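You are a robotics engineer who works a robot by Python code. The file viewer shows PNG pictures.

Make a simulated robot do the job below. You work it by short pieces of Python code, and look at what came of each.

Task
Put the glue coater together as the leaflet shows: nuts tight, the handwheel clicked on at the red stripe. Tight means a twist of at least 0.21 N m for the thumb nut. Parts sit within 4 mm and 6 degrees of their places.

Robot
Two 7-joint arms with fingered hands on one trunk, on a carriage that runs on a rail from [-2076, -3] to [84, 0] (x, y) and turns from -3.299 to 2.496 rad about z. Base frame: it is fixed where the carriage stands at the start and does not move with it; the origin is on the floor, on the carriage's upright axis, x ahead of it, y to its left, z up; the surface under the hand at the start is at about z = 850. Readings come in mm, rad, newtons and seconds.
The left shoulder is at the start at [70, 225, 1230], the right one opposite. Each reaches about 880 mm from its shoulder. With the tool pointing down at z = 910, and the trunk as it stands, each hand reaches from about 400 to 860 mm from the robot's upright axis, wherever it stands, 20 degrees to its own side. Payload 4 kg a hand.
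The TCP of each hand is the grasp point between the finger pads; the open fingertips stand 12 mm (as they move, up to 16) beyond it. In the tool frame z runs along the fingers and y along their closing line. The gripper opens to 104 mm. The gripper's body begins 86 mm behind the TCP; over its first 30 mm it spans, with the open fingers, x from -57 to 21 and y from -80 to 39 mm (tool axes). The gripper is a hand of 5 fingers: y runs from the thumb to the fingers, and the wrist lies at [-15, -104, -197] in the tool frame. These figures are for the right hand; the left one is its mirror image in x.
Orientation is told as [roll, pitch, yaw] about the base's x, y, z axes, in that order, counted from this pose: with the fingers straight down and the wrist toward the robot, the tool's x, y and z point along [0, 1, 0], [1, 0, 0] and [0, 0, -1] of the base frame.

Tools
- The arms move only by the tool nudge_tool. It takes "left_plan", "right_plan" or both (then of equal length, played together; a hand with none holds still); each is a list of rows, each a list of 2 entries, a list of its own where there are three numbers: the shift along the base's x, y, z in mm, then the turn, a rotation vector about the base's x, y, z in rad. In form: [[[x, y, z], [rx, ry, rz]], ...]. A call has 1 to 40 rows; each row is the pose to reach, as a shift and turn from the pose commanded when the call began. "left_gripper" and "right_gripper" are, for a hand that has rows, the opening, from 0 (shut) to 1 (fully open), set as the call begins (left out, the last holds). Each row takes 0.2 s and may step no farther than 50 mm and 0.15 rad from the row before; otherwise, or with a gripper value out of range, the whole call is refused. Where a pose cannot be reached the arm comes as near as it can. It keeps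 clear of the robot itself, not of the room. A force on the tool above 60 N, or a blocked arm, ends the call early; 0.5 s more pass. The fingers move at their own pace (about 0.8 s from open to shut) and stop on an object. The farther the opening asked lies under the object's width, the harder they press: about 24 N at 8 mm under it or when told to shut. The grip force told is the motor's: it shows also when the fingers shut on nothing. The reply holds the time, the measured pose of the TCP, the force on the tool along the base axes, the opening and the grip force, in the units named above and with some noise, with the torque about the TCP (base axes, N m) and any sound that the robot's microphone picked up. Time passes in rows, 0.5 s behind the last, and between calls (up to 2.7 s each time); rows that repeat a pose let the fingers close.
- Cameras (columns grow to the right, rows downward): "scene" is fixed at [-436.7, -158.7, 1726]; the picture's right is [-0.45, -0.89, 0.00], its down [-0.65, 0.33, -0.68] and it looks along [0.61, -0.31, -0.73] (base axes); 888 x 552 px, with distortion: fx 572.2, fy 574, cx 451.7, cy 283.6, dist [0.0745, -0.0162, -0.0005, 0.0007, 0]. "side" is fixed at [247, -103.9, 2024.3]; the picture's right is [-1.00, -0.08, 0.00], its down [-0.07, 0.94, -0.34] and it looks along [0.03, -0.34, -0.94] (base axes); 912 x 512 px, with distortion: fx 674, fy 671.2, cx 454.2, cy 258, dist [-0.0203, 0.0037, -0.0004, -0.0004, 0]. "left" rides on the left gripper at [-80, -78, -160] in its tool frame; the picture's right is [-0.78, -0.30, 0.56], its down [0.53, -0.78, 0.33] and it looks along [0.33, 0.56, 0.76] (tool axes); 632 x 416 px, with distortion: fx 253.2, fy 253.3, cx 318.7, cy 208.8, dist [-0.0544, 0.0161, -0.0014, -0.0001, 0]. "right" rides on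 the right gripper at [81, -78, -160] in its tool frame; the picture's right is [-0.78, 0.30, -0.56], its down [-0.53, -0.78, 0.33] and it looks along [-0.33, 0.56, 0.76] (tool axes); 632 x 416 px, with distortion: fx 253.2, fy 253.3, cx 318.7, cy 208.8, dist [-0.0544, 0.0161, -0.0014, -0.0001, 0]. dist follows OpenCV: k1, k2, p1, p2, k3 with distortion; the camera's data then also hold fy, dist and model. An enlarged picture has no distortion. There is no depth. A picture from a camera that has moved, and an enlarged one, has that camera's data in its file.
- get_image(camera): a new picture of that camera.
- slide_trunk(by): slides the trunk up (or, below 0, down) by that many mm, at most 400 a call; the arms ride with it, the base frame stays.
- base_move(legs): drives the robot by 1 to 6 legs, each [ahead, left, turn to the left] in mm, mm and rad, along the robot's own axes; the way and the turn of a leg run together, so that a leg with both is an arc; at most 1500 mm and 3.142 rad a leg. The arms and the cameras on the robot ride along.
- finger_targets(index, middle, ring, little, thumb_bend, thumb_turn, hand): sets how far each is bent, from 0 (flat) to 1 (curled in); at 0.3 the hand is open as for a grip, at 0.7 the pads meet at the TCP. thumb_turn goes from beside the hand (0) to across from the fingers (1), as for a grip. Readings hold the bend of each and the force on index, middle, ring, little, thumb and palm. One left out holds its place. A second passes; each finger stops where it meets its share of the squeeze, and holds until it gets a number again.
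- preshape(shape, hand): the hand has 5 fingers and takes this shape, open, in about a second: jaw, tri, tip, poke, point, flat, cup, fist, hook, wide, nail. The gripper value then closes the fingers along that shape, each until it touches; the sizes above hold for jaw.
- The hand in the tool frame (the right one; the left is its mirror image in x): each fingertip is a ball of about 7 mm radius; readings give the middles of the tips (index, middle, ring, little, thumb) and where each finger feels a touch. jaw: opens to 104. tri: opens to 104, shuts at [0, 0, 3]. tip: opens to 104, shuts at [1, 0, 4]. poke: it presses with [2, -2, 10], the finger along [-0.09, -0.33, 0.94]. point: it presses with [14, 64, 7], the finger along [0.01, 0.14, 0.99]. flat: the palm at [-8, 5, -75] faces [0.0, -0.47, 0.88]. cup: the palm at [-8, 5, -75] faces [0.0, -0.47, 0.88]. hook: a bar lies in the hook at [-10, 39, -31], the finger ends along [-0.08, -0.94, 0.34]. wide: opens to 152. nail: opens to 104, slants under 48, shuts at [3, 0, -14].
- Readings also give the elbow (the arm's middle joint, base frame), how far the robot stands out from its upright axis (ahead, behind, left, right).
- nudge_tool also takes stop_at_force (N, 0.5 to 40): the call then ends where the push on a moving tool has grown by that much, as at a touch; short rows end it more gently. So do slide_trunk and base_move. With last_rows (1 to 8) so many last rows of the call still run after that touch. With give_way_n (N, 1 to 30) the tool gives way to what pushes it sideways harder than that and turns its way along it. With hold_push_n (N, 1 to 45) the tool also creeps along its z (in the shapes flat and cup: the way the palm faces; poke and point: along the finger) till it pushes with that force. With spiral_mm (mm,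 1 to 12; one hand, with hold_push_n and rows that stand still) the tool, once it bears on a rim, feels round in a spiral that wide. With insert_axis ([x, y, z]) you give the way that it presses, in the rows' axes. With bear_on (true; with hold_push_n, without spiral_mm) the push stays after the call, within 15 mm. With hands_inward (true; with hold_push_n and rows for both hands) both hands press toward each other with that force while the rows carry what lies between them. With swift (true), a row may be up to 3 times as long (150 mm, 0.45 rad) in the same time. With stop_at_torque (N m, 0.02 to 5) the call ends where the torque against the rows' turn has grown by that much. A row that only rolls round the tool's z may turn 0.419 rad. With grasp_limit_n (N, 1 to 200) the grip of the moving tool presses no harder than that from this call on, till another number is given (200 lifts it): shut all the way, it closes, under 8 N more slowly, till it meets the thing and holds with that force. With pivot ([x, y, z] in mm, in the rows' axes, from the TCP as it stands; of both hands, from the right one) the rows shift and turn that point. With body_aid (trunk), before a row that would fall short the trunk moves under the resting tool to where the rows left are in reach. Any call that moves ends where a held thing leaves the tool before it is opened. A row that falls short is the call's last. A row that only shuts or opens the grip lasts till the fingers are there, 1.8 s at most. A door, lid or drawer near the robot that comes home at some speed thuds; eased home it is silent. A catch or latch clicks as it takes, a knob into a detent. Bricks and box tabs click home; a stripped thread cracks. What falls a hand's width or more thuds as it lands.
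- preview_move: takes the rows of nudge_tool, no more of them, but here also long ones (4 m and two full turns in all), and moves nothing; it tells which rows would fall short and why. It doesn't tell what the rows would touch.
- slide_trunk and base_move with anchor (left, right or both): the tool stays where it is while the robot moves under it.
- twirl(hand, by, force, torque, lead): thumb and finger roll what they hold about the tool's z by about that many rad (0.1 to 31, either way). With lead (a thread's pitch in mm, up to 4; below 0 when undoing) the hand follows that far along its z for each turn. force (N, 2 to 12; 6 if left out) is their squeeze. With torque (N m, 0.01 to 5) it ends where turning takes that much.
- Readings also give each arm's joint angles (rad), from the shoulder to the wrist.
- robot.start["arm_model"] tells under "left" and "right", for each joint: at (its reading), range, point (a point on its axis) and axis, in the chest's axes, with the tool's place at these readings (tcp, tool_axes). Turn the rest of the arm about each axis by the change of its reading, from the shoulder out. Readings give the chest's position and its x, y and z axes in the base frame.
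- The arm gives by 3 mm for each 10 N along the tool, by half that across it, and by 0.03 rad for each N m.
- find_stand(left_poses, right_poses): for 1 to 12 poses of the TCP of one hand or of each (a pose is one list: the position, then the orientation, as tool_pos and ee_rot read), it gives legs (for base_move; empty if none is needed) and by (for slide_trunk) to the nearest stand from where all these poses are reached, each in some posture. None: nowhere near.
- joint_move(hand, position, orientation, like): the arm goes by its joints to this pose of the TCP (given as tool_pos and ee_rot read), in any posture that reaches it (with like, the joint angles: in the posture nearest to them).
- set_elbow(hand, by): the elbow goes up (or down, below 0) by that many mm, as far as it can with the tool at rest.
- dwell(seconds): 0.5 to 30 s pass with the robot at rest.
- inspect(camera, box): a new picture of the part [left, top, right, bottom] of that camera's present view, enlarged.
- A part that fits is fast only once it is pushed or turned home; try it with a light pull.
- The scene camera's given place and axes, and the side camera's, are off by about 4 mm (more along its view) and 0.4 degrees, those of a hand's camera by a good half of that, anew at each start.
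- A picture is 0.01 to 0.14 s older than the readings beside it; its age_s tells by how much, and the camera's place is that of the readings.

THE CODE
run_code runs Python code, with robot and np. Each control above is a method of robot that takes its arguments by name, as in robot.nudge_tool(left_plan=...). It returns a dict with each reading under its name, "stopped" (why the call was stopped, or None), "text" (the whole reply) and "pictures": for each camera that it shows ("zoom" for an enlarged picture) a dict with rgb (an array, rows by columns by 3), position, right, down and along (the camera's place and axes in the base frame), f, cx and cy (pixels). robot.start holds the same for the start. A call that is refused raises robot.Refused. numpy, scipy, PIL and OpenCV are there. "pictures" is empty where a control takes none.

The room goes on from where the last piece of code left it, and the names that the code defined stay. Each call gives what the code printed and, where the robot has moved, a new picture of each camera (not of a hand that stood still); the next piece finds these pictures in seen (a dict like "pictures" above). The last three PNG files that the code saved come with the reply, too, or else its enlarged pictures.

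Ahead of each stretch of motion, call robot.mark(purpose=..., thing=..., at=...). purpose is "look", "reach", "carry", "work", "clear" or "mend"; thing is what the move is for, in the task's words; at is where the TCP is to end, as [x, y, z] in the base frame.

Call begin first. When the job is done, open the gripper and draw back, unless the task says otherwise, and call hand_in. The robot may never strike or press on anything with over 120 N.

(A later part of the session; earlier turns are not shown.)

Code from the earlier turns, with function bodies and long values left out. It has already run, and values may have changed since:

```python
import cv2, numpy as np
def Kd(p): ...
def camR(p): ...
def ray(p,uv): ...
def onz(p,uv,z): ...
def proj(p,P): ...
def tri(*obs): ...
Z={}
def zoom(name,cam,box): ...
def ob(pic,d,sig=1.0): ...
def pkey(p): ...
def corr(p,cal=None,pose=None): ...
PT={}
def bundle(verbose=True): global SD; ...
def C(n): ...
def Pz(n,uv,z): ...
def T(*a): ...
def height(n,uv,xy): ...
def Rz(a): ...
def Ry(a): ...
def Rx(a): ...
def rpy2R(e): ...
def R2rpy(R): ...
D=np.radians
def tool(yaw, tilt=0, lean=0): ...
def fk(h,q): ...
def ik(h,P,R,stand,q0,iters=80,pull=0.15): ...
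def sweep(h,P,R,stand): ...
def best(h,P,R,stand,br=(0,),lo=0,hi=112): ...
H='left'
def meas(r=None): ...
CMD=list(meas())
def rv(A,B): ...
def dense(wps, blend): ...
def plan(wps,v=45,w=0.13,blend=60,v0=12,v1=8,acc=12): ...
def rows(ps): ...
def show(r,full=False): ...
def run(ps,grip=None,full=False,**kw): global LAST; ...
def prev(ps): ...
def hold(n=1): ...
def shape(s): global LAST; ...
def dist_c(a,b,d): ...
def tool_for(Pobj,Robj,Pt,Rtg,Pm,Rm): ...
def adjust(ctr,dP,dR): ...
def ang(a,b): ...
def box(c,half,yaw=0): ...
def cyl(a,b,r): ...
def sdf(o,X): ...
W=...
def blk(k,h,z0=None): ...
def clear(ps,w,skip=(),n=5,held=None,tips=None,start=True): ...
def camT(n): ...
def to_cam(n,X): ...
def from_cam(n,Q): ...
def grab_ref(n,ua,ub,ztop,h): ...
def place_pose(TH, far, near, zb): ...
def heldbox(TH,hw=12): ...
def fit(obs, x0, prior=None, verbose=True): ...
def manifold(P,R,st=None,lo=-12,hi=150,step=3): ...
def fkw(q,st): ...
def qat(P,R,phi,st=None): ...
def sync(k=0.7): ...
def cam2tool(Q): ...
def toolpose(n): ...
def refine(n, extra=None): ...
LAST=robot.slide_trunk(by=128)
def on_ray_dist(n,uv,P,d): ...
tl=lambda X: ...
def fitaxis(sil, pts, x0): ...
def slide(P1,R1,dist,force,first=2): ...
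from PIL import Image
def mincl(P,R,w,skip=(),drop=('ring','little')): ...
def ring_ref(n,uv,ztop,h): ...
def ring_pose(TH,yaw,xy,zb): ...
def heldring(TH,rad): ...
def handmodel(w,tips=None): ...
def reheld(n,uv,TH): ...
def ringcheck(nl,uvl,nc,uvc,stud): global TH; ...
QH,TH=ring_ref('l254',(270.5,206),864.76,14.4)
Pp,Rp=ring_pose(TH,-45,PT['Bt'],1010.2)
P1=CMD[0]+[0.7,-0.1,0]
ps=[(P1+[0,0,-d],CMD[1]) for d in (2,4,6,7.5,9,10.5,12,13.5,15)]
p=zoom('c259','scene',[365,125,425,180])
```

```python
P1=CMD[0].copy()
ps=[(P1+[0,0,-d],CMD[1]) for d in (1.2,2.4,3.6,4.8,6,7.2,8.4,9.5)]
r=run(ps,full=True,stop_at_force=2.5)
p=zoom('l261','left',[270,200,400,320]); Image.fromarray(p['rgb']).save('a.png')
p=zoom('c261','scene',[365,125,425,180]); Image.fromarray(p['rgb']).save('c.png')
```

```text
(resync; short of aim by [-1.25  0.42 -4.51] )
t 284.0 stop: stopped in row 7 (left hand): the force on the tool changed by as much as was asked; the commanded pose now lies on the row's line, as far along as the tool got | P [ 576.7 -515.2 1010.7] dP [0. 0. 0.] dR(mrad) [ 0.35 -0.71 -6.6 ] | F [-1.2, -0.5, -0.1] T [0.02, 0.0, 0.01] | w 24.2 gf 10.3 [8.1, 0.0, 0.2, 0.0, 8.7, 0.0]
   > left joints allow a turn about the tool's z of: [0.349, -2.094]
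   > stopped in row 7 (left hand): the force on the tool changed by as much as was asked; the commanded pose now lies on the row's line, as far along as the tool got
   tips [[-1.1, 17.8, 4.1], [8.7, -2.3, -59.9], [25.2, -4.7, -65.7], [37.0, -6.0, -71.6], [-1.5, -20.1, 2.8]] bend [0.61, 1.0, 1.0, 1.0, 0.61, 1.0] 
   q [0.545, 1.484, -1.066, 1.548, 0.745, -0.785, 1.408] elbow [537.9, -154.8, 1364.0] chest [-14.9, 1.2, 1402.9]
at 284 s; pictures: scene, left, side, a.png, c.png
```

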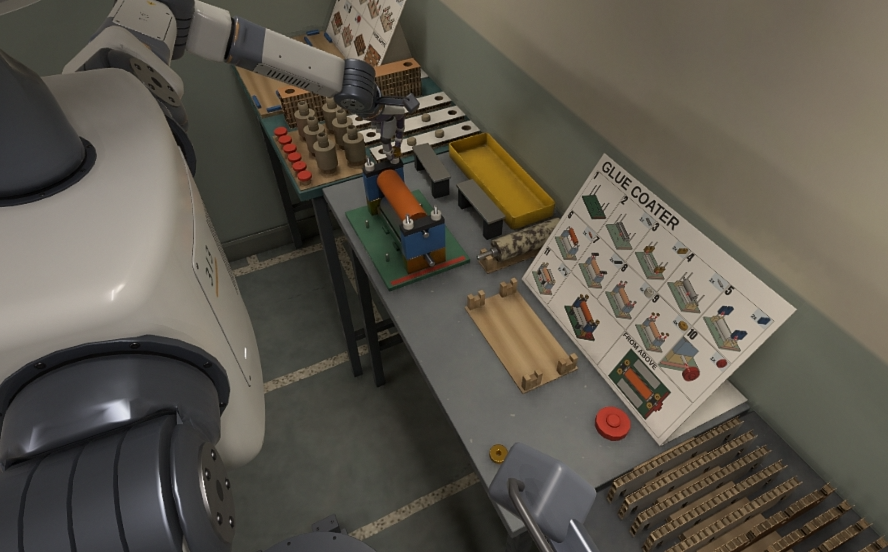

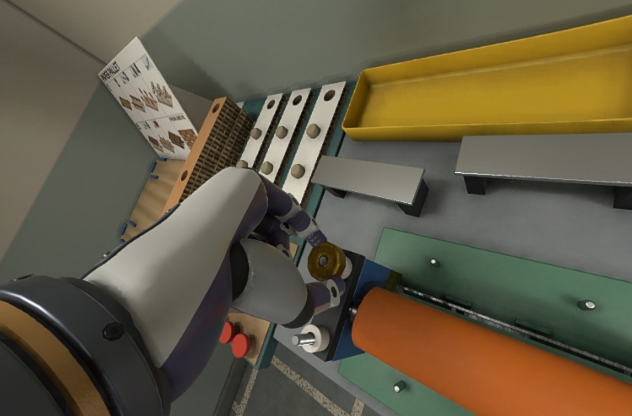

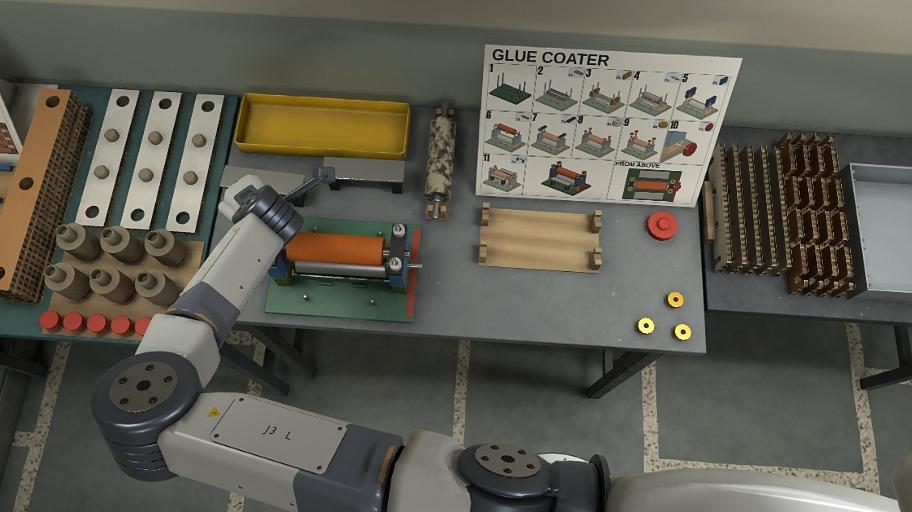

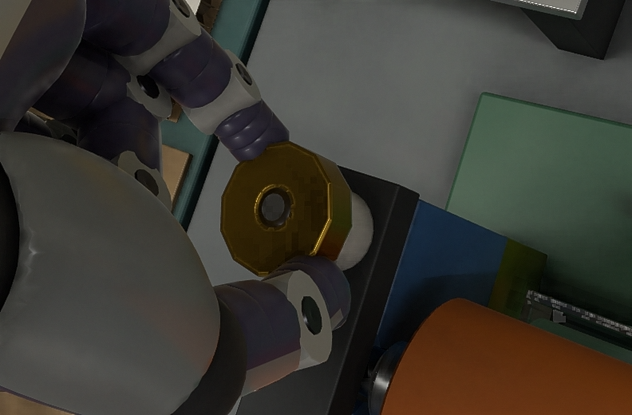

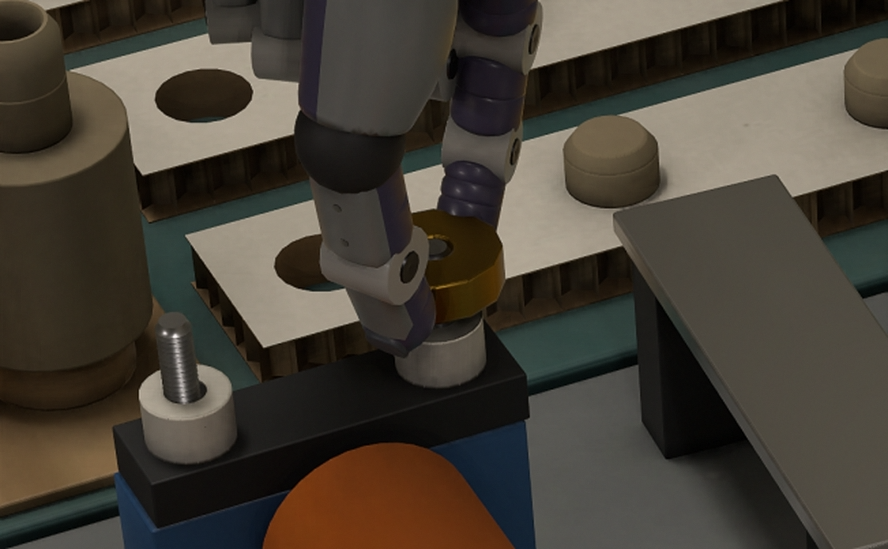

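```python
robot.mark(purpose='work',thing='brass thumb nut',at=[575,-515,1007])
def twirl(**kw):
    global LAST
    LAST=robot.twirl(hand=H,**kw); P,R=meas(); print(LAST['text']); print('moved',P-CMD[0],'turn',rv(R,CMD[1]))
twirl(by=25,force=8,torque=0.3,lead=1.25)
p=zoom('l262','left',[270,200,400,320]); Image.fromarray(p['rgb']).save('a.png')
p=zoom('c262','scene',[365,125,425,180]); Image.fromarray(p['rgb']).save('c.png')
```

```text
time: 372.3
left_tool_pos: [578.2, -509.0, 1010.4]
left_ee_rot: [0.004, 0.0, -0.784]
left_wrist_force: [0.5, -0.2, -0.2]
left_mean force: [1.09, 0.66, -0.08]
left_torque: [0.03, 0.0, -0.01]
left_width: 34.0
left_gripper_force: 0.0
left_shape: tip
left_bend: [0.57, 0.93, 0.95, 0.97, 0.56, 1.0]
left_finger forces: [0.0, 0.1, 0.0, 0.0, 0.1, 0.0]
left_fingertips: [[0.0, 24.2, 3.6], [9.3, -4.2, -47.3], [25.3, -7.1, -55.4], [36.7, -8.6, -62.5], [0.0, -26.2, 2.9]]
left_joint angles: [0.239, 1.484, -0.74, 1.566, 0.735, -0.808, 1.398]
left_elbow: [533.3, -146.3, 1363.7]
right_tool_pos: [-466.2, -298.5, 1362.3]
right_ee_rot: [0.001, -0.001, -1.665]
right_wrist_force: [0.0, -0.4, -0.5]
right_mean force: [-0.1, -0.05, 0.12]
right_torque: [0.0, 0.0, 0.0]
right_width: 103.9
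right_gripper_force: 0.1
right_shape: jaw
right_bend: [0.3, 0.3, 0.3, 0.3, 0.3, 0.97]
right_finger forces: [0.1, 0.0, 0.0, 0.0, 0.1, 0.0]
right_fingertips: [[5.9, 56.4, 2.7], [-11.0, 58.6, 3.8], [-27.2, 59.1, 0.3], [-43.4, 56.9, -18.5], [1.0, -58.7, 2.6]]
right_joint angles: [0.035, 1.223, 0.902, 2.278, 1.517, -1.951, 0.454]
right_elbow: [-569.4, -34.5, 1301.8]
trunk travel left (down, up): [-898.0, 42.0]
robot x, y, heading: [-14.2, -3.4, -1.665]
stands out: [494.0, 228.0, 694.0, 2284.0]
chest position: [-13.7, 1.3, 1400.7]
chest axes: [[-0.0933, -0.9956, -0.0001], [0.9956, -0.0933, 0.0], [0.0, -0.0001, 1.0]]
fingers rolled: 21.118
strokes: 31
moved [ 1.5  6.2 -0.3] turn [ 0. -0.  0.]
at 372 s; pictures: scene, left, side, a.png, c.png
```

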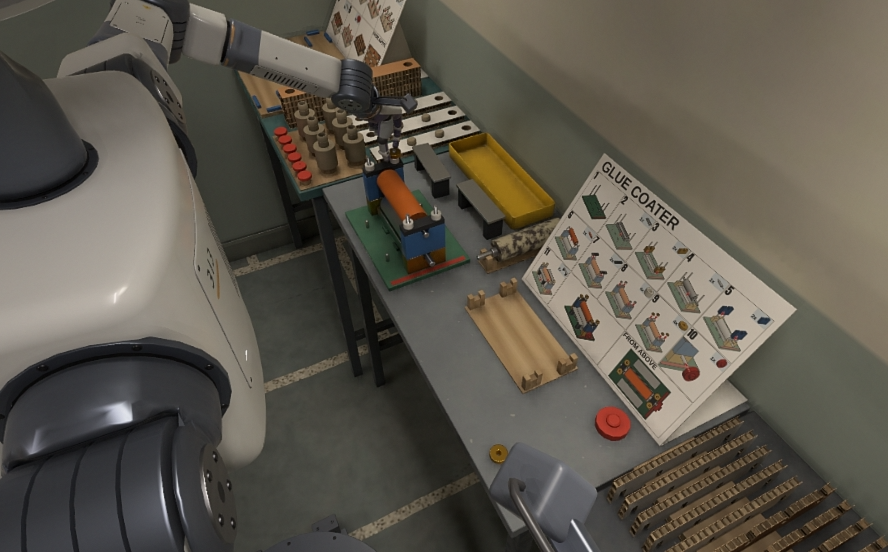

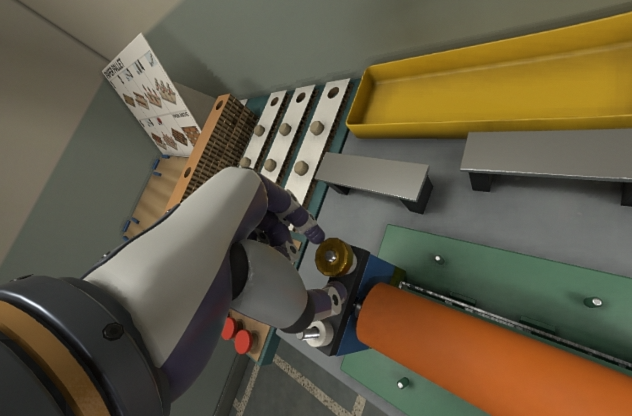

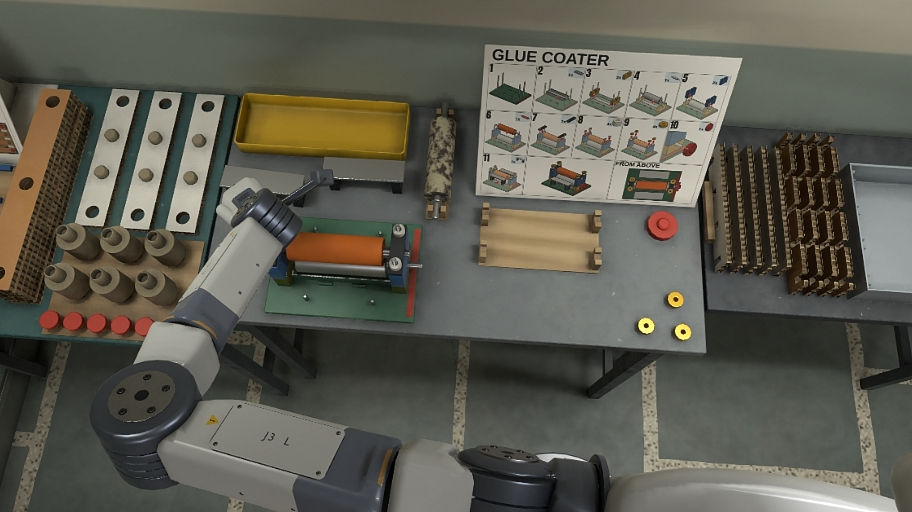

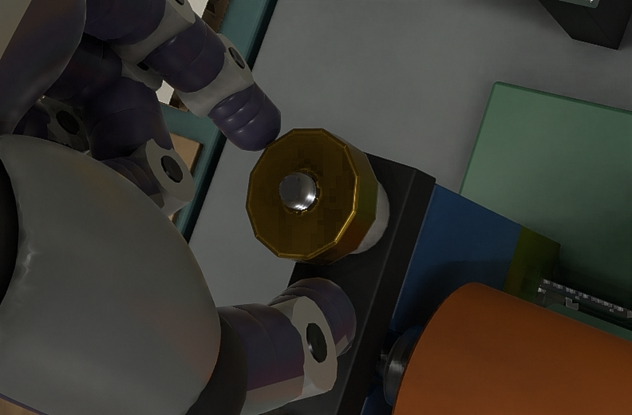

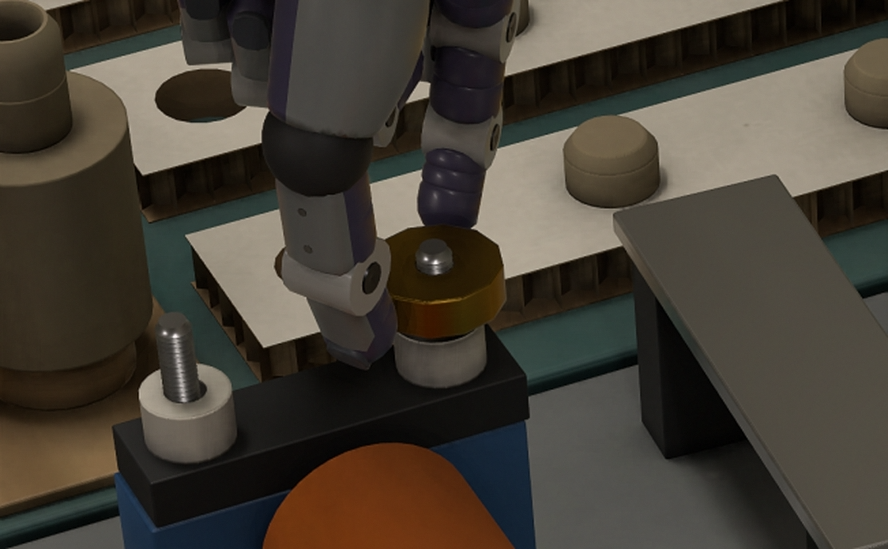

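```python
p=zoom('c263','scene',[383,143,407,165]); Image.fromarray(p['rgb']).save('a.png')
p=zoom('l263','left',[305,228,365,288]); Image.fromarray(p['rgb']).save('b.png')
p=zoom('l264','left',[280,200,632,416]); Image.fromarray(p['rgb']).save('c.png')
for n in ['l264']: print({k:np.round(proj(C(n),PT[k])[0],1).tolist() for k in ['At','Bt','pinA','pinB','pinC','pinD']})
for z in (1010.2,1007.4,997.4,993,981.1): print(z,proj(C('c263'),np.r_[PT['Bt'][:2],z]))
print({k:v for k,v in LAST.items() if k not in('text','pictures') and not k.startswith(('left','right'))})
```

```text
{'At': [37.8, 253.4], 'Bt': [85.7, 114.5], 'pinA': [213.5, 346.2], 'pinB': [276.2, 121.1], 'pinC': [515.7, 542.0], 'pinD': [571.5, 204.0]}
1010.2 [[428.6  211.14]]
1007.4 [[430.19 228.37]]
997.4 [[435.84 289.48]]
993 [[438.31 316.14]]
981.1 [[444.91 387.56]]
{'stopped': None, 'time': 372.3, 'trunk travel left (down, up)': [-898.0, 42.0], 'robot x, y, heading': [-14.2, -3.4, -1.665], 'stands out': [494.0, 228.0, 694.0, 2284.0], 'chest position': [-13.7, 1.3, 1400.7], 'chest axes': [[-0.0933, -0.9956, -0.0001], [0.9956, -0.0933, 0.0], [0.0, -0.0001, 1.0]], 'fingers rolled': 21.118, 'strokes': 31}
at 372 s; pictures: a.png, b.png, c.png
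```

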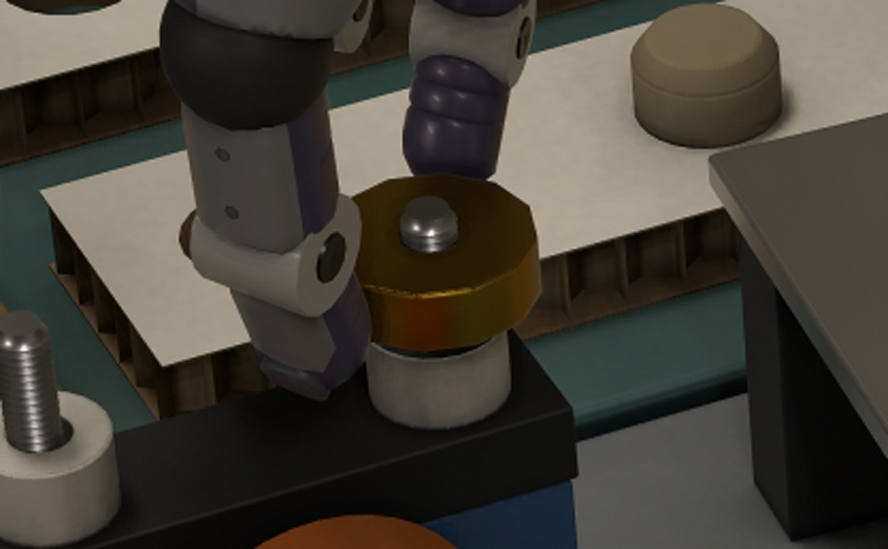

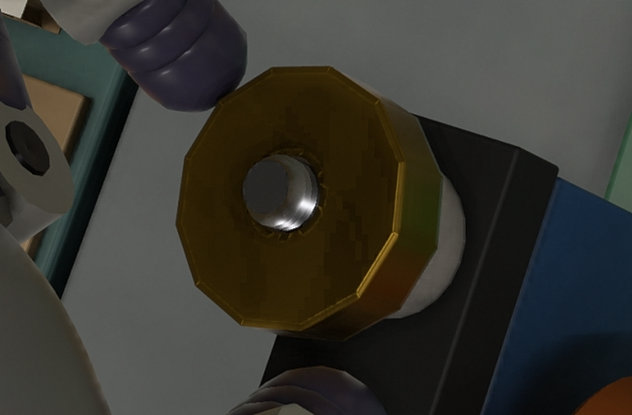

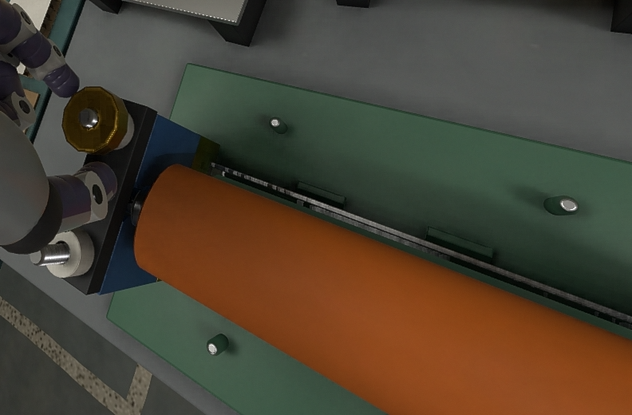

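```python
ob('l264',{'At':(37,257.5),'pinA':(212,349),'pinB':(274.5,122.5),'pinD':(569,206)},1.3); ob('l263',{'Bt':(266,186)},3); refine('l264')
Pa,Ra=toolpose('l263'); print(Pa,Pa-PT['Bt'],rv(Ra,CMD[1])*1e3)
vs=[(272,67),(332,68),(380,102),(403,165),(395,234),(359,296),(302,331),(242,326),(196,286),(177,223),(185,158),(218,102)]
ctr=np.mean(vs,0); print(ctr,height('l263',ctr,PT['Bt'][:2]))
for z in (1005,1006,1007,1008):
    X=np.array([Pz('l263',uv,z) for uv in vs]); print(z,X.mean(0)[:2]-PT['Bt'][:2],np.linalg.norm(X-X.mean(0),axis=1).mean())
vs0=[(257,144),(286,141),(311,154),(326,180),(326,216),(311,249),(286,271),(254,274),(229,258),(217,228),(220,194),(233,163)]
X=np.array([Pz('l254',uv,864.3) for uv in vs0]); print(np.linalg.norm(X-X.mean(0),axis=1).mean())
```

```text
pose corr [ 0.47 -0.81  0.    0.71  0.84 -0.07] res [1.4 0.7 0.4 0.5 0.5]
[ 577.79 -509.6  1009.92] [ 3.47  4.72 -0.24] [-0.54 -3.1   1.5 ]
[288.42 196.5 ] (np.float64(1005.4769003042738), np.float64(0.10726261302497178))
1005 [0.69 0.02] 14.977407045437914
1006 [0.02 0.01] 14.885837894919197
1007 [-0.65  0.01] 14.794268744400476
1008 [-1.32  0.01] 14.702699593881768
14.792582414523565
at 372 s; pictures: none, as the robot has not moved
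```

```python
CMD[0]=meas()[0].copy()
P1=CMD[0]+[-3.5,-4.7,-4.8]
r=run([(CMD[0]+[-1.5,-2,-0.5],CMD[1]),(CMD[0]+[-3.2,-4.3,-2.5],CMD[1]),(P1,CMD[1])],grip=0.38,grasp_limit_n=200,full=True)
p=zoom('l265','left',[270,200,400,320]); Image.fromarray(p['rgb']).save('a.png')
p=zoom('c265','scene',[383,143,407,165]); Image.fromarray(p['rgb']).save('c.png')
```

```text
t 373.4 stop: None | P [ 573.5 -514.6 1005.4] dP [-1.2 -0.9 -0.2] dR(mrad) [ 0.36 -2.13  4.4 ] | F [-0.7, -0.1, -0.2] T [-0.02, 0.0, 0.03] | w 38.6 gf 0.0 [0.0, 0.0, 0.0, 0.0, 0.0, 0.0]
   > left joints allow a turn about the tool's z of: [0.524, -2.094]
   tips [[0.0, 27.4, 4.3], [9.3, -4.2, -47.3], [24.9, -6.9, -54.6], [36.7, -8.6, -62.5], [-0.4, -26.3, 3.0]] bend [0.54, 0.93, 0.95, 0.97, 0.55, 1.0] 
   q [0.25, 1.457, -0.735, 1.553, 0.721, -0.824, 1.388] elbow [538.6, -150.0, 1354.1] chest [-13.7, 1.5, 1400.7]
at 373 s; pictures: scene, left, side, a.png, c.png
```

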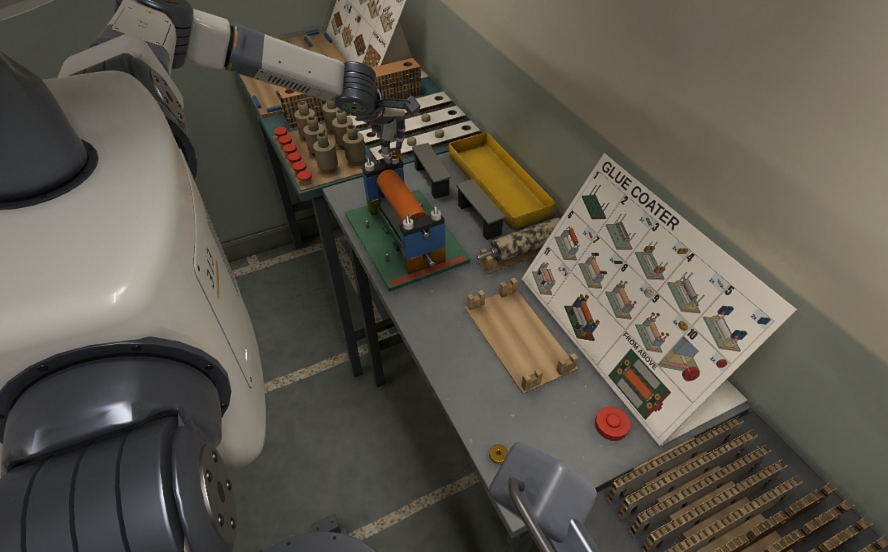

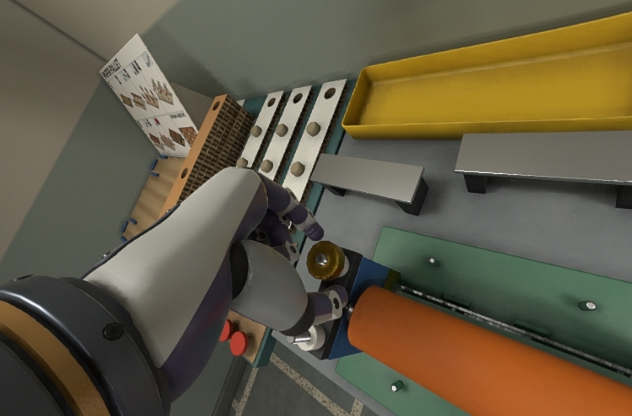

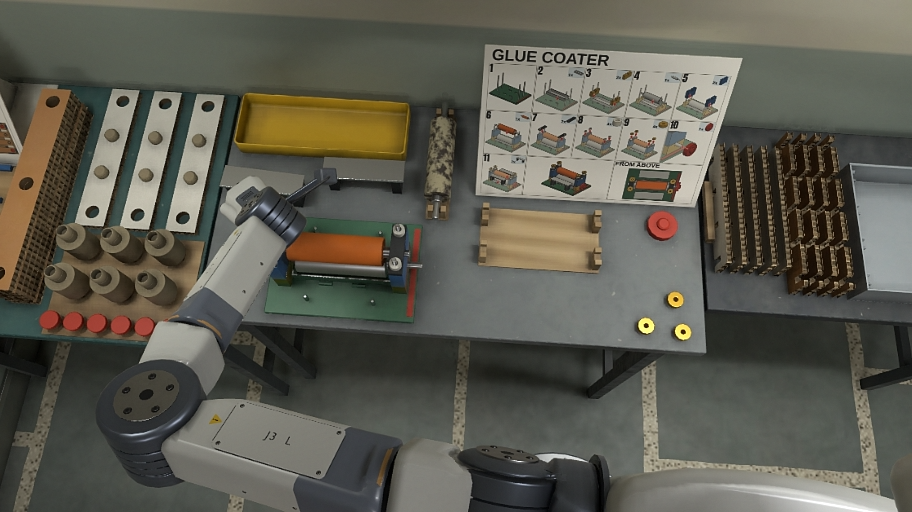

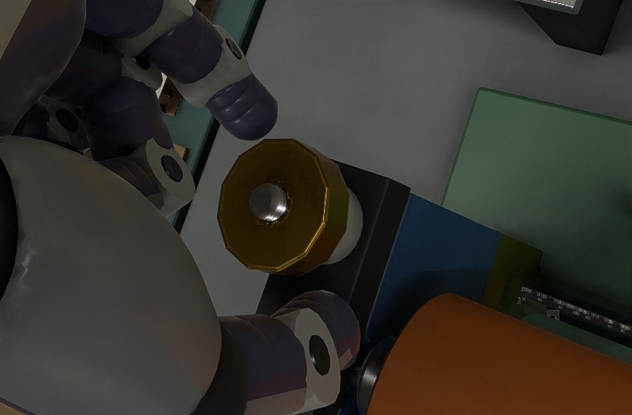

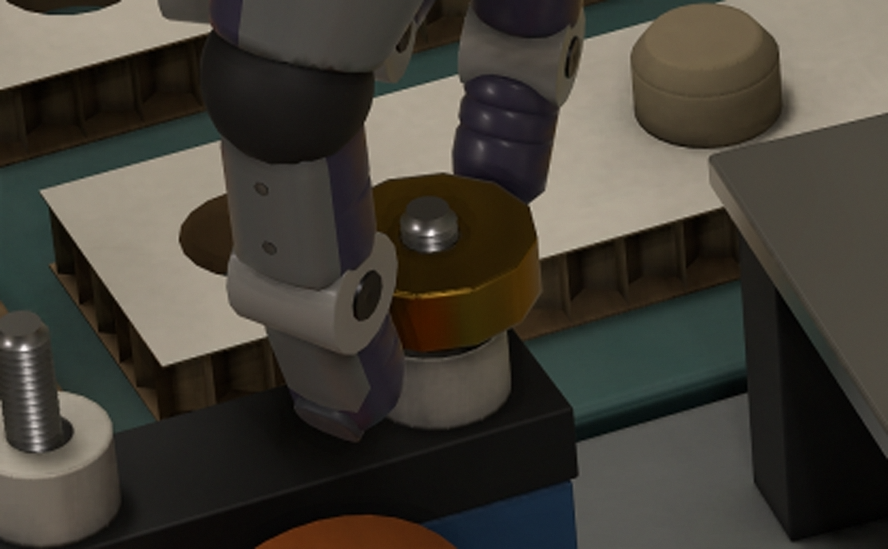

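```python
def twirl(**kw):
    global LAST
    t0=LAST['time']; LAST=robot.twirl(hand=H,**kw); P,R=meas(); print('took',round(LAST['time']-t0,1),'moved',P-CMD[0],'turn',rv(R,CMD[1])); CMD[0]=P.copy()
    if np.linalg.norm(rv(R,CMD[1]))>0.02: CMD[1]=R
    show(LAST,True)
twirl(by=4,force=10,torque=0.3,lead=1.25)
p=zoom('l266','left',[270,200,400,320]); Image.fromarray(p['rgb']).save('a.png')
p=zoom('c266','scene',[383,143,407,165]); Image.fromarray(p['rgb']).save('c.png')
```

```text
took 20.9 moved [-1.5 -0.5 -0.9] turn [ 0. -0.  0.]
t 394.3 stop: None | P [ 573.2 -514.2 1004.7] dP [0. 0. 0.] dR(mrad) [ 1.06 -0.01  1.4 ] | F [0.2, 0.2, -0.1] T [0.02, -0.02, 0.0] | w 32.3 gf 0.1 [0.0, 0.1, 0.1, 0.1, 0.0, 0.0]
   > left_mean force: [0.81, -0.91, 0.02]
   > right_mean force: [0.0, 0.02, 0.02]
   > fingers rolled: 3.979
   > strokes: 9
   tips [[-1.1, 24.1, 4.4], [7.5, -2.9, -50.4], [24.8, -5.7, -59.3], [35.6, -6.7, -65.0], [0.8, -25.3, 3.0]] bend [0.56, 0.95, 0.97, 0.99, 0.57, 1.0] 
   q [0.248, 1.456, -0.737, 1.553, 0.719, -0.822, 1.389] elbow [536.7, -149.9, 1353.2] chest [-13.5, 1.6, 1400.7]
at 394 s; pictures: scene, left, side, a.png, c.png
```

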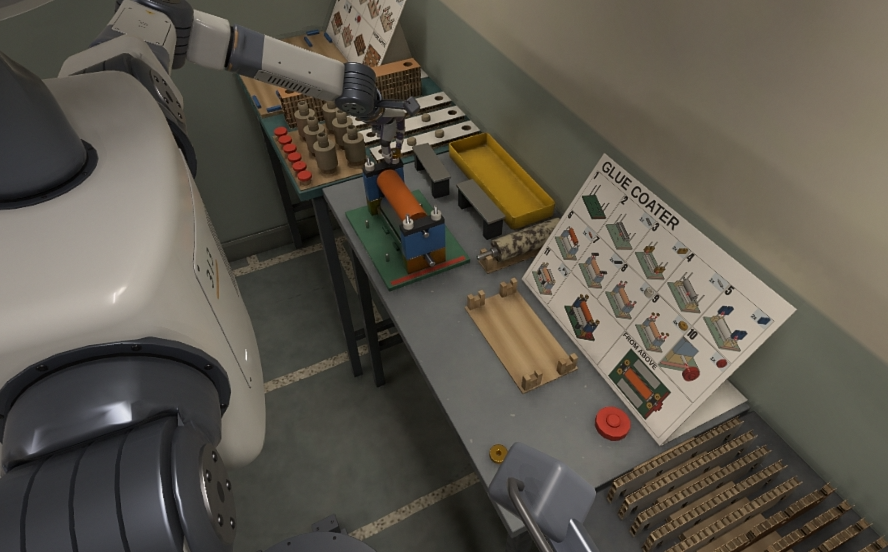

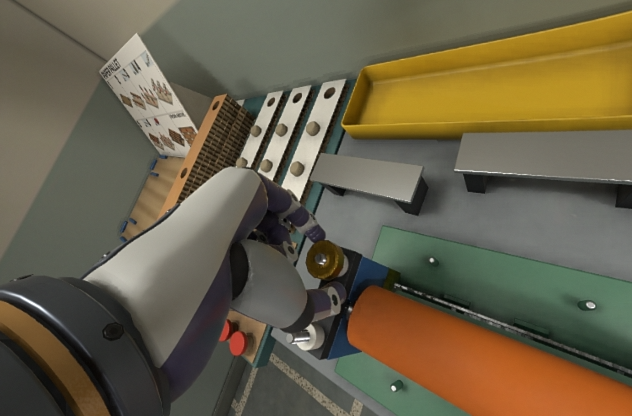

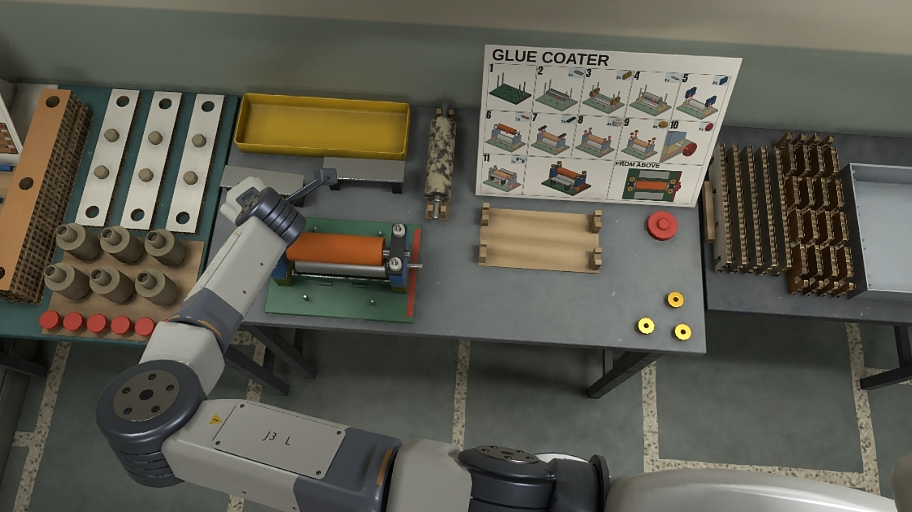

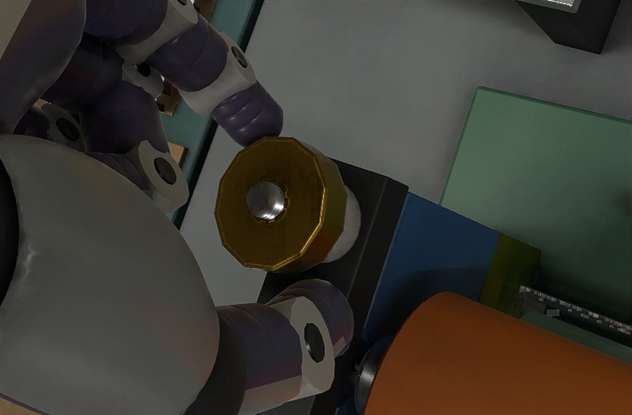

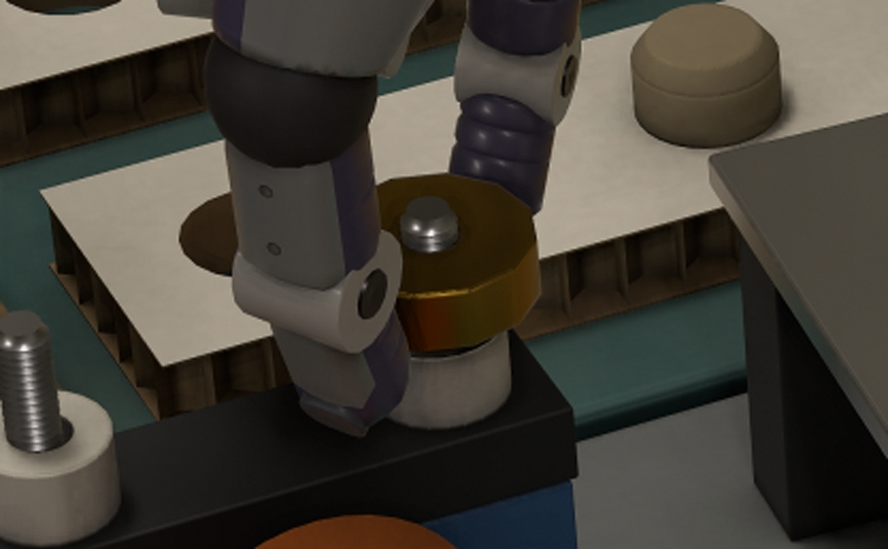

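```python
p=zoom('l267','left',[295,230,355,290]); Image.fromarray(p['rgb']).save('a.png')
vs=[(266,137),(295,139),(317,157),(326,190),(320,225),(300,255),(271,269),(243,262),(223,240),(215,208),(223,174),(241,149)]
X=np.array([Pz('l266',uv,1006) for uv in vs]); d=X-X.mean(0); a=np.arctan2(d[:,1],d[:,0]); print(np.round(np.degrees(a)),'vertex phase',np.degrees(np.angle(np.exp(12j*a).sum())/12))
def turnrows(angs,dz=0):
    n=len(angs); return [(CMD[0]+[0,0,dz*(i+1)/n],CMD[1]@Rz(a)) for i,a in enumerate(angs)]
prev(turnrows([-0.25,-0.5]+list(np.arange(-0.4,0.9,0.1))))
```

```text
[ -63.  -95. -124. -155.  176.  146.  116.   86.   56.   25.   -6.  -34.] vertex phase -4.335443278064463
15 rows: every row is in reach
at 394 s; pictures: scene, side, a.png
```

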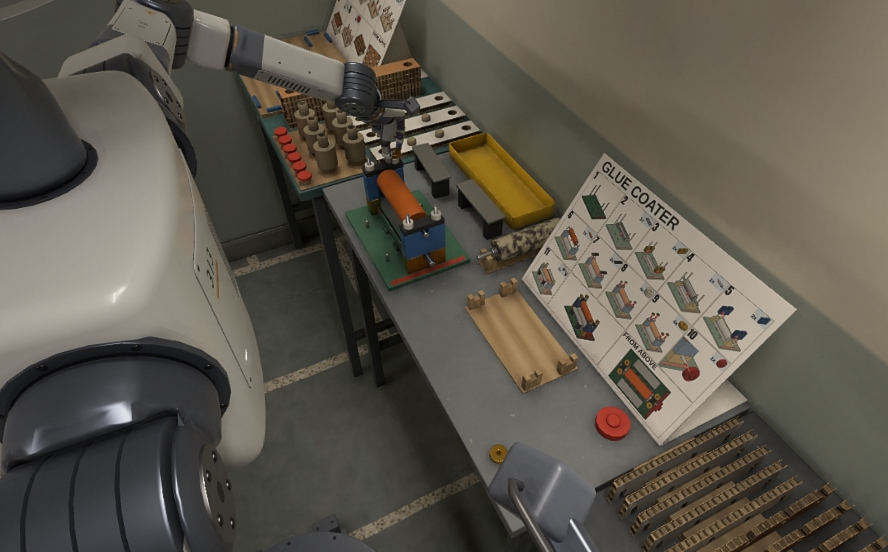

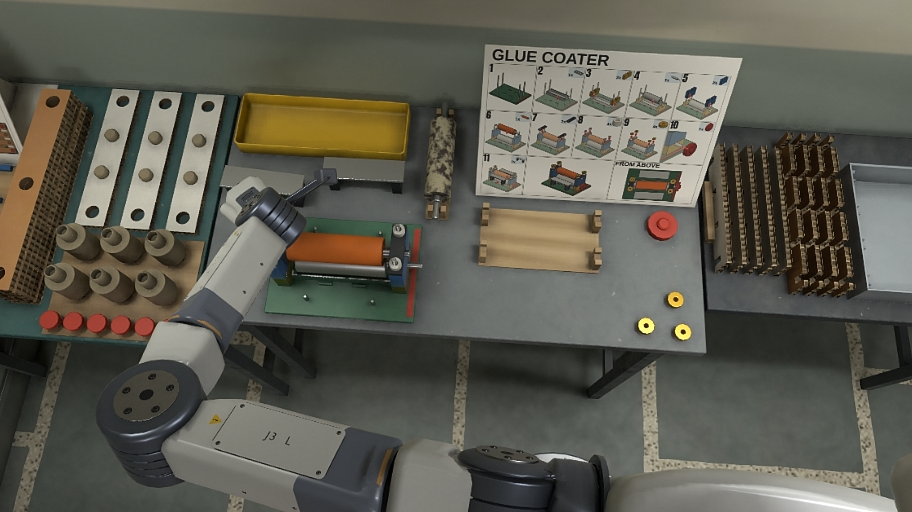

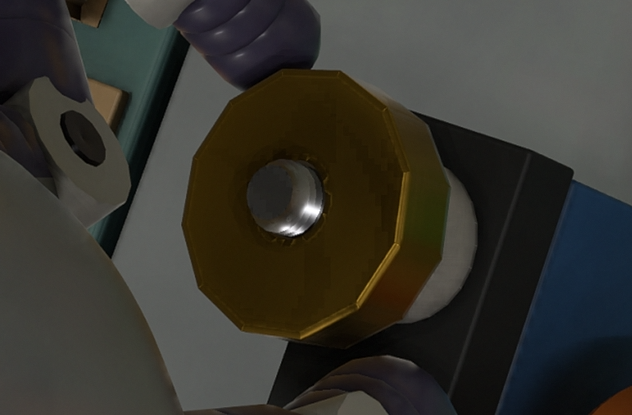

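```python
robot.mark(purpose='work',thing='brass thumb nut',at=[574,-514,1005])
r=run(hold(3),grip=0.1,grasp_limit_n=20,full=True)
R0n=meas()[1]
r=run(turnrows(np.arange(1,19)*0.04),stop_at_torque=0.27,full=True)
print('turned',rv(meas()[1],R0n)); print([l for l in r['text'].split('\n') if 'torque' in l or 'touch' in l or 'sound' in l])
p=zoom('l268','left',[270,200,400,320]); Image.fromarray(p['rgb']).save('a.png')
p=zoom('c268','scene',[383,143,407,165]); Image.fromarray(p['rgb']).save('c.png')
```

```text
t 395.8 stop: None | P [ 575.1 -514.8 1004. ] dP [ 1.9 -0.6 -0.7] dR(mrad) [-1.06 -0.72  4.4 ] | F [0.6, 0.4, -0.6] T [0.01, -0.02, 0.04] | w 24.9 gf 20.4 [16.8, 0.1, 0.0, 0.0, 16.6, 0.1]
   > left_mean force: [1.01, -0.09, 0.02]
   > right_mean force: [0.12, -0.1, -0.19]
   > left joints allow a turn about the tool's z of: [0.524, -2.094]
   tips [[0.1, 19.6, 3.7], [9.6, -4.4, -57.6], [24.5, -6.5, -64.1], [36.6, -7.0, -68.8], [0.4, -19.4, 1.7]] bend [0.6, 0.99, 1.0, 1.0, 0.6, 1.0] 
   q [0.248, 1.456, -0.737, 1.553, 0.719, -0.822, 1.391] elbow [536.7, -149.9, 1353.2] chest [-12.3, 0.5, 1400.6]
t 401.1 stop: None | P [ 568.4 -515.3 1005. ] dP [-4.8 -1.1  0.3] dR(mrad) [-1.63 -2.    2.4 ] | F [-7.9, 0.9, 0.0] T [0.0, 0.06, 0.02] | w 23.3 gf 19.8 [14.9, 0.0, 0.1, 0.1, 17.5, 0.0]
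   > left joints allow a turn about the tool's z of: [0.0, 0.0]
   tips [[-2.6, 16.0, 2.8], [9.0, -1.6, -58.3], [25.1, -4.4, -65.7], [37.4, -5.4, -70.0], [-2.2, -17.6, 2.8]] bend [0.64, 1.0, 1.0, 1.0, 0.61, 1.0] 
   q [0.216, 1.518, -0.785, 1.393, 1.635, -0.356, -0.017] elbow [541.2, -145.0, 1370.5] chest [-15.2, 0.6, 1400.8]
turned [ 0.   -0.   -0.72]
['left_torque: [0.0, 0.06, 0.02]', 'left_touch: [[-0.9, 13.3, 3.7], -, -, -, [-0.1, -12.9, 1.9]]', 'right_torque: [0.03, 0.0, 0.04]']
at 401 s; pictures: scene, left, side, a.png, c.png
```

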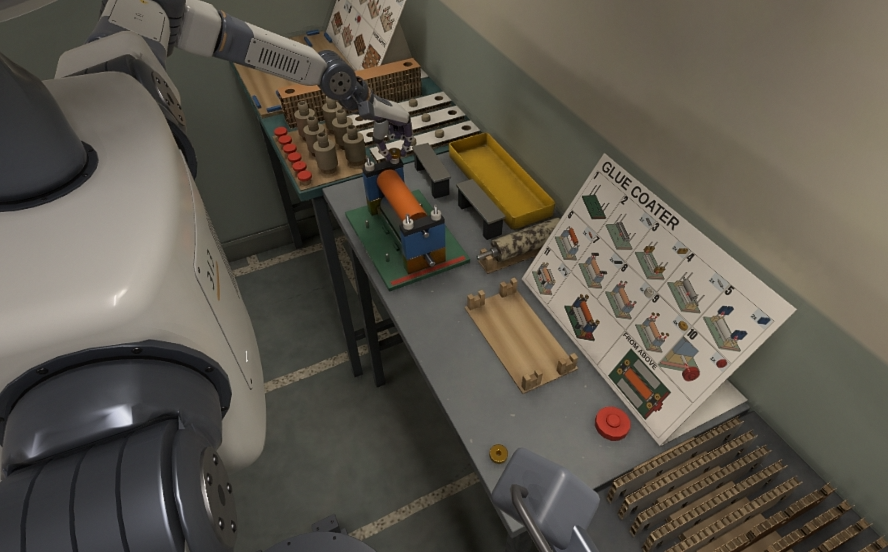

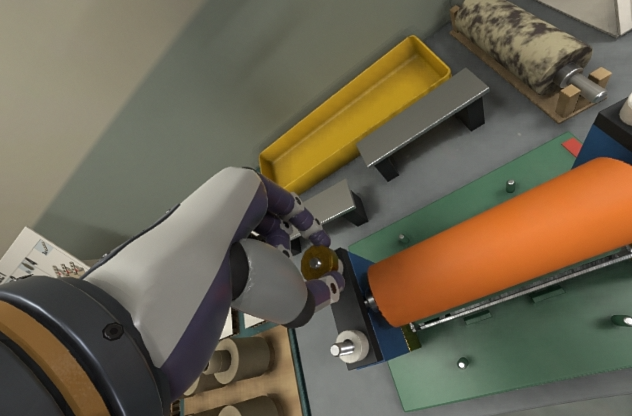

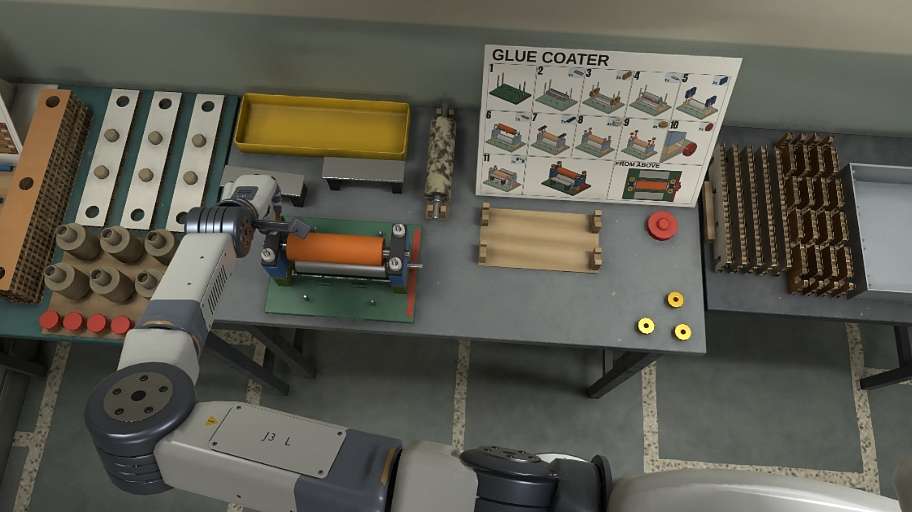

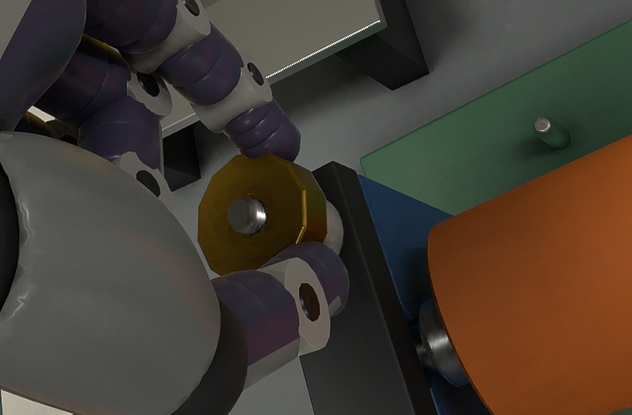

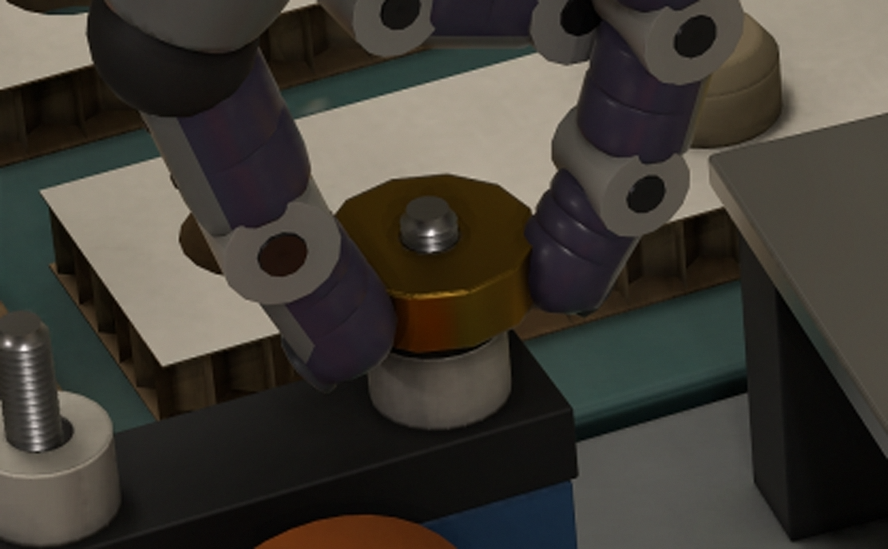

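```python
p=zoom('l269','left',[290,232,350,292]); Image.fromarray(p['rgb']).save('a.png')
p=zoom('l270','left',[330,130,632,400]); Image.fromarray(p['rgb']).save('b.png')
def crop(n,b,k=2,g=1.8):
    a=Z[n]['rgb'][b[1]:b[3],b[0]:b[2]].astype(float); a=255*(a/255)**(1/g)
    return cv2.resize(a.clip(0,255).astype(np.uint8),None,fx=k,fy=k,interpolation=cv2.INTER_CUBIC)
im=np.vstack([np.hstack([crop('c263',(330,160,560,380)),crop('c265',(330,160,560,380))]),np.hstack([crop('c266',(330,160,560,380)),crop('c268',(330,160,560,380))])])
Image.fromarray(im).save('c.png')
print({k:np.round(proj(C('l270'),PT[k])[0],1).tolist() for k in ['At','Bt','pinA','pinB','pinC','pinD']})
```

```text
{'At': [162.8, 332.2], 'Bt': [129.2, 199.6], 'pinA': [354.8, 357.7], 'pinB': [260.6, 161.5], 'pinC': [617.4, 294.7], 'pinD': [429.9, 80.5]}
at 401 s; pictures: a.png, b.png, c.png
```

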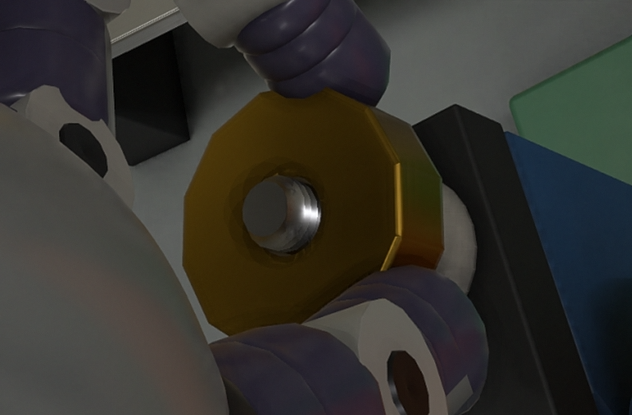

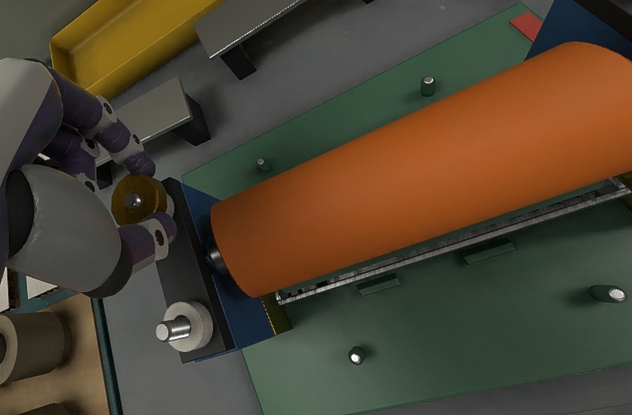

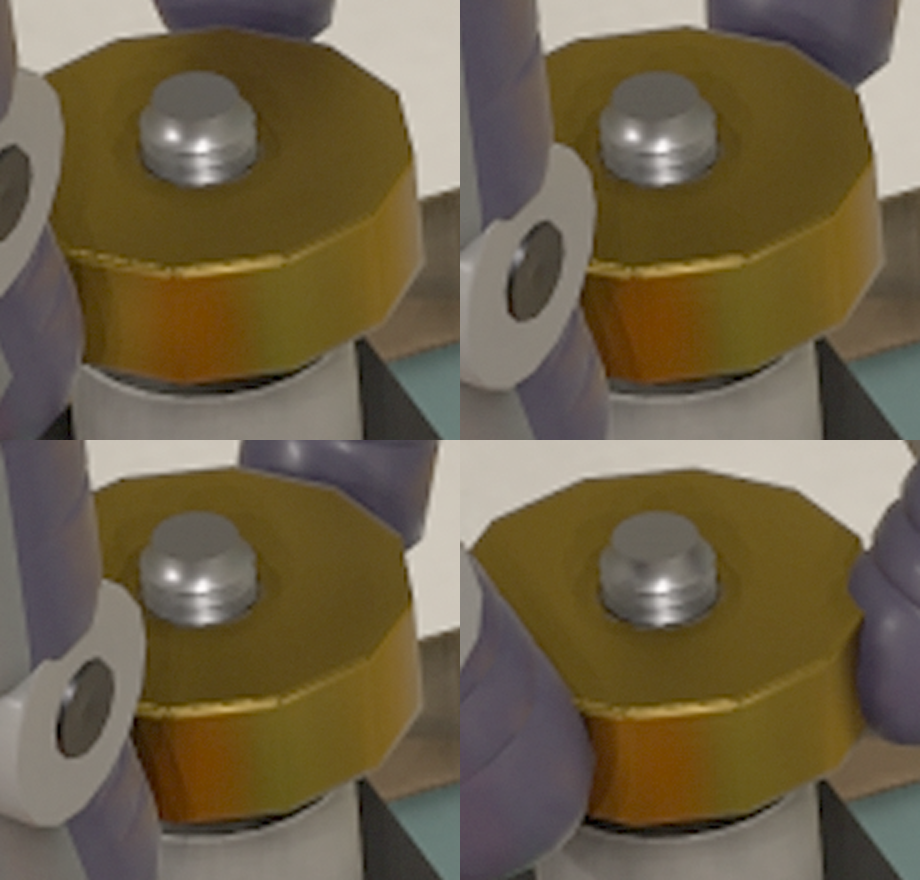

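```python
from scipy.ndimage import map_coordinates, gaussian_filter
def nut_edges(n,xy,z,rad=14.8,span=None,w=9):
    c=C(n); im=Z[n]['rgb'].astype(float); f=gaussian_filter(im[...,0]-im[...,2],1.0)/(gaussian_filter(im.sum(2),1.0)+20)
    f=gaussian_filter(im[...,2],1.0)
    c0=proj(c,np.r_[xy[:2],z])[0]; out=[]
    for t in span:
        e=proj(c,np.r_[xy[:2]+rad*np.array([np.cos(t),np.sin(t)]),z])[0]; e2=proj(c,np.r_[xy[:2]+rad*np.array([np.cos(t+.01),np.sin(t+.01)]),z])[0]
        tn=e2-e; nn=np.array([tn[1],-tn[0]]); nn/=np.linalg.norm(nn); nn*=np.sign(nn@(e-c0))
        s=np.arange(-w,w,.1); v=map_coordinates(f,[(e[1]+s*nn[1]),(e[0]+s*nn[0])],order=3); g=np.gradient(v); i=g.argmax()
        out.append((t,s[i],g[i]*10))
    return np.array(out)
span=D(np.arange(-75,25,1.0))
E={n:nut_edges(n,PT['Bt'],1006.,span=span) for n in ['c263','c265','c266','c268']}
import matplotlib; matplotlib.use('Agg'); import matplotlib.pyplot as plt
plt.figure(figsize=(9,5))
for n,e in E.items(): plt.plot(np.degrees(e[:,0]),e[:,1],'.-',label=n)
plt.legend(); plt.grid(); plt.savefig('a.png')
```

```text
Traceback (most recent call last):
  File "code180", line 14, in <module>
    import matplotlib; matplotlib.use('Agg'); import matplotlib.pyplot as plt
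    ^^^^^^^^^^^^^^^^^
ModuleNotFoundError: No module named 'matplotlib'
at 401 s; pictures: none, as the robot has not moved
```

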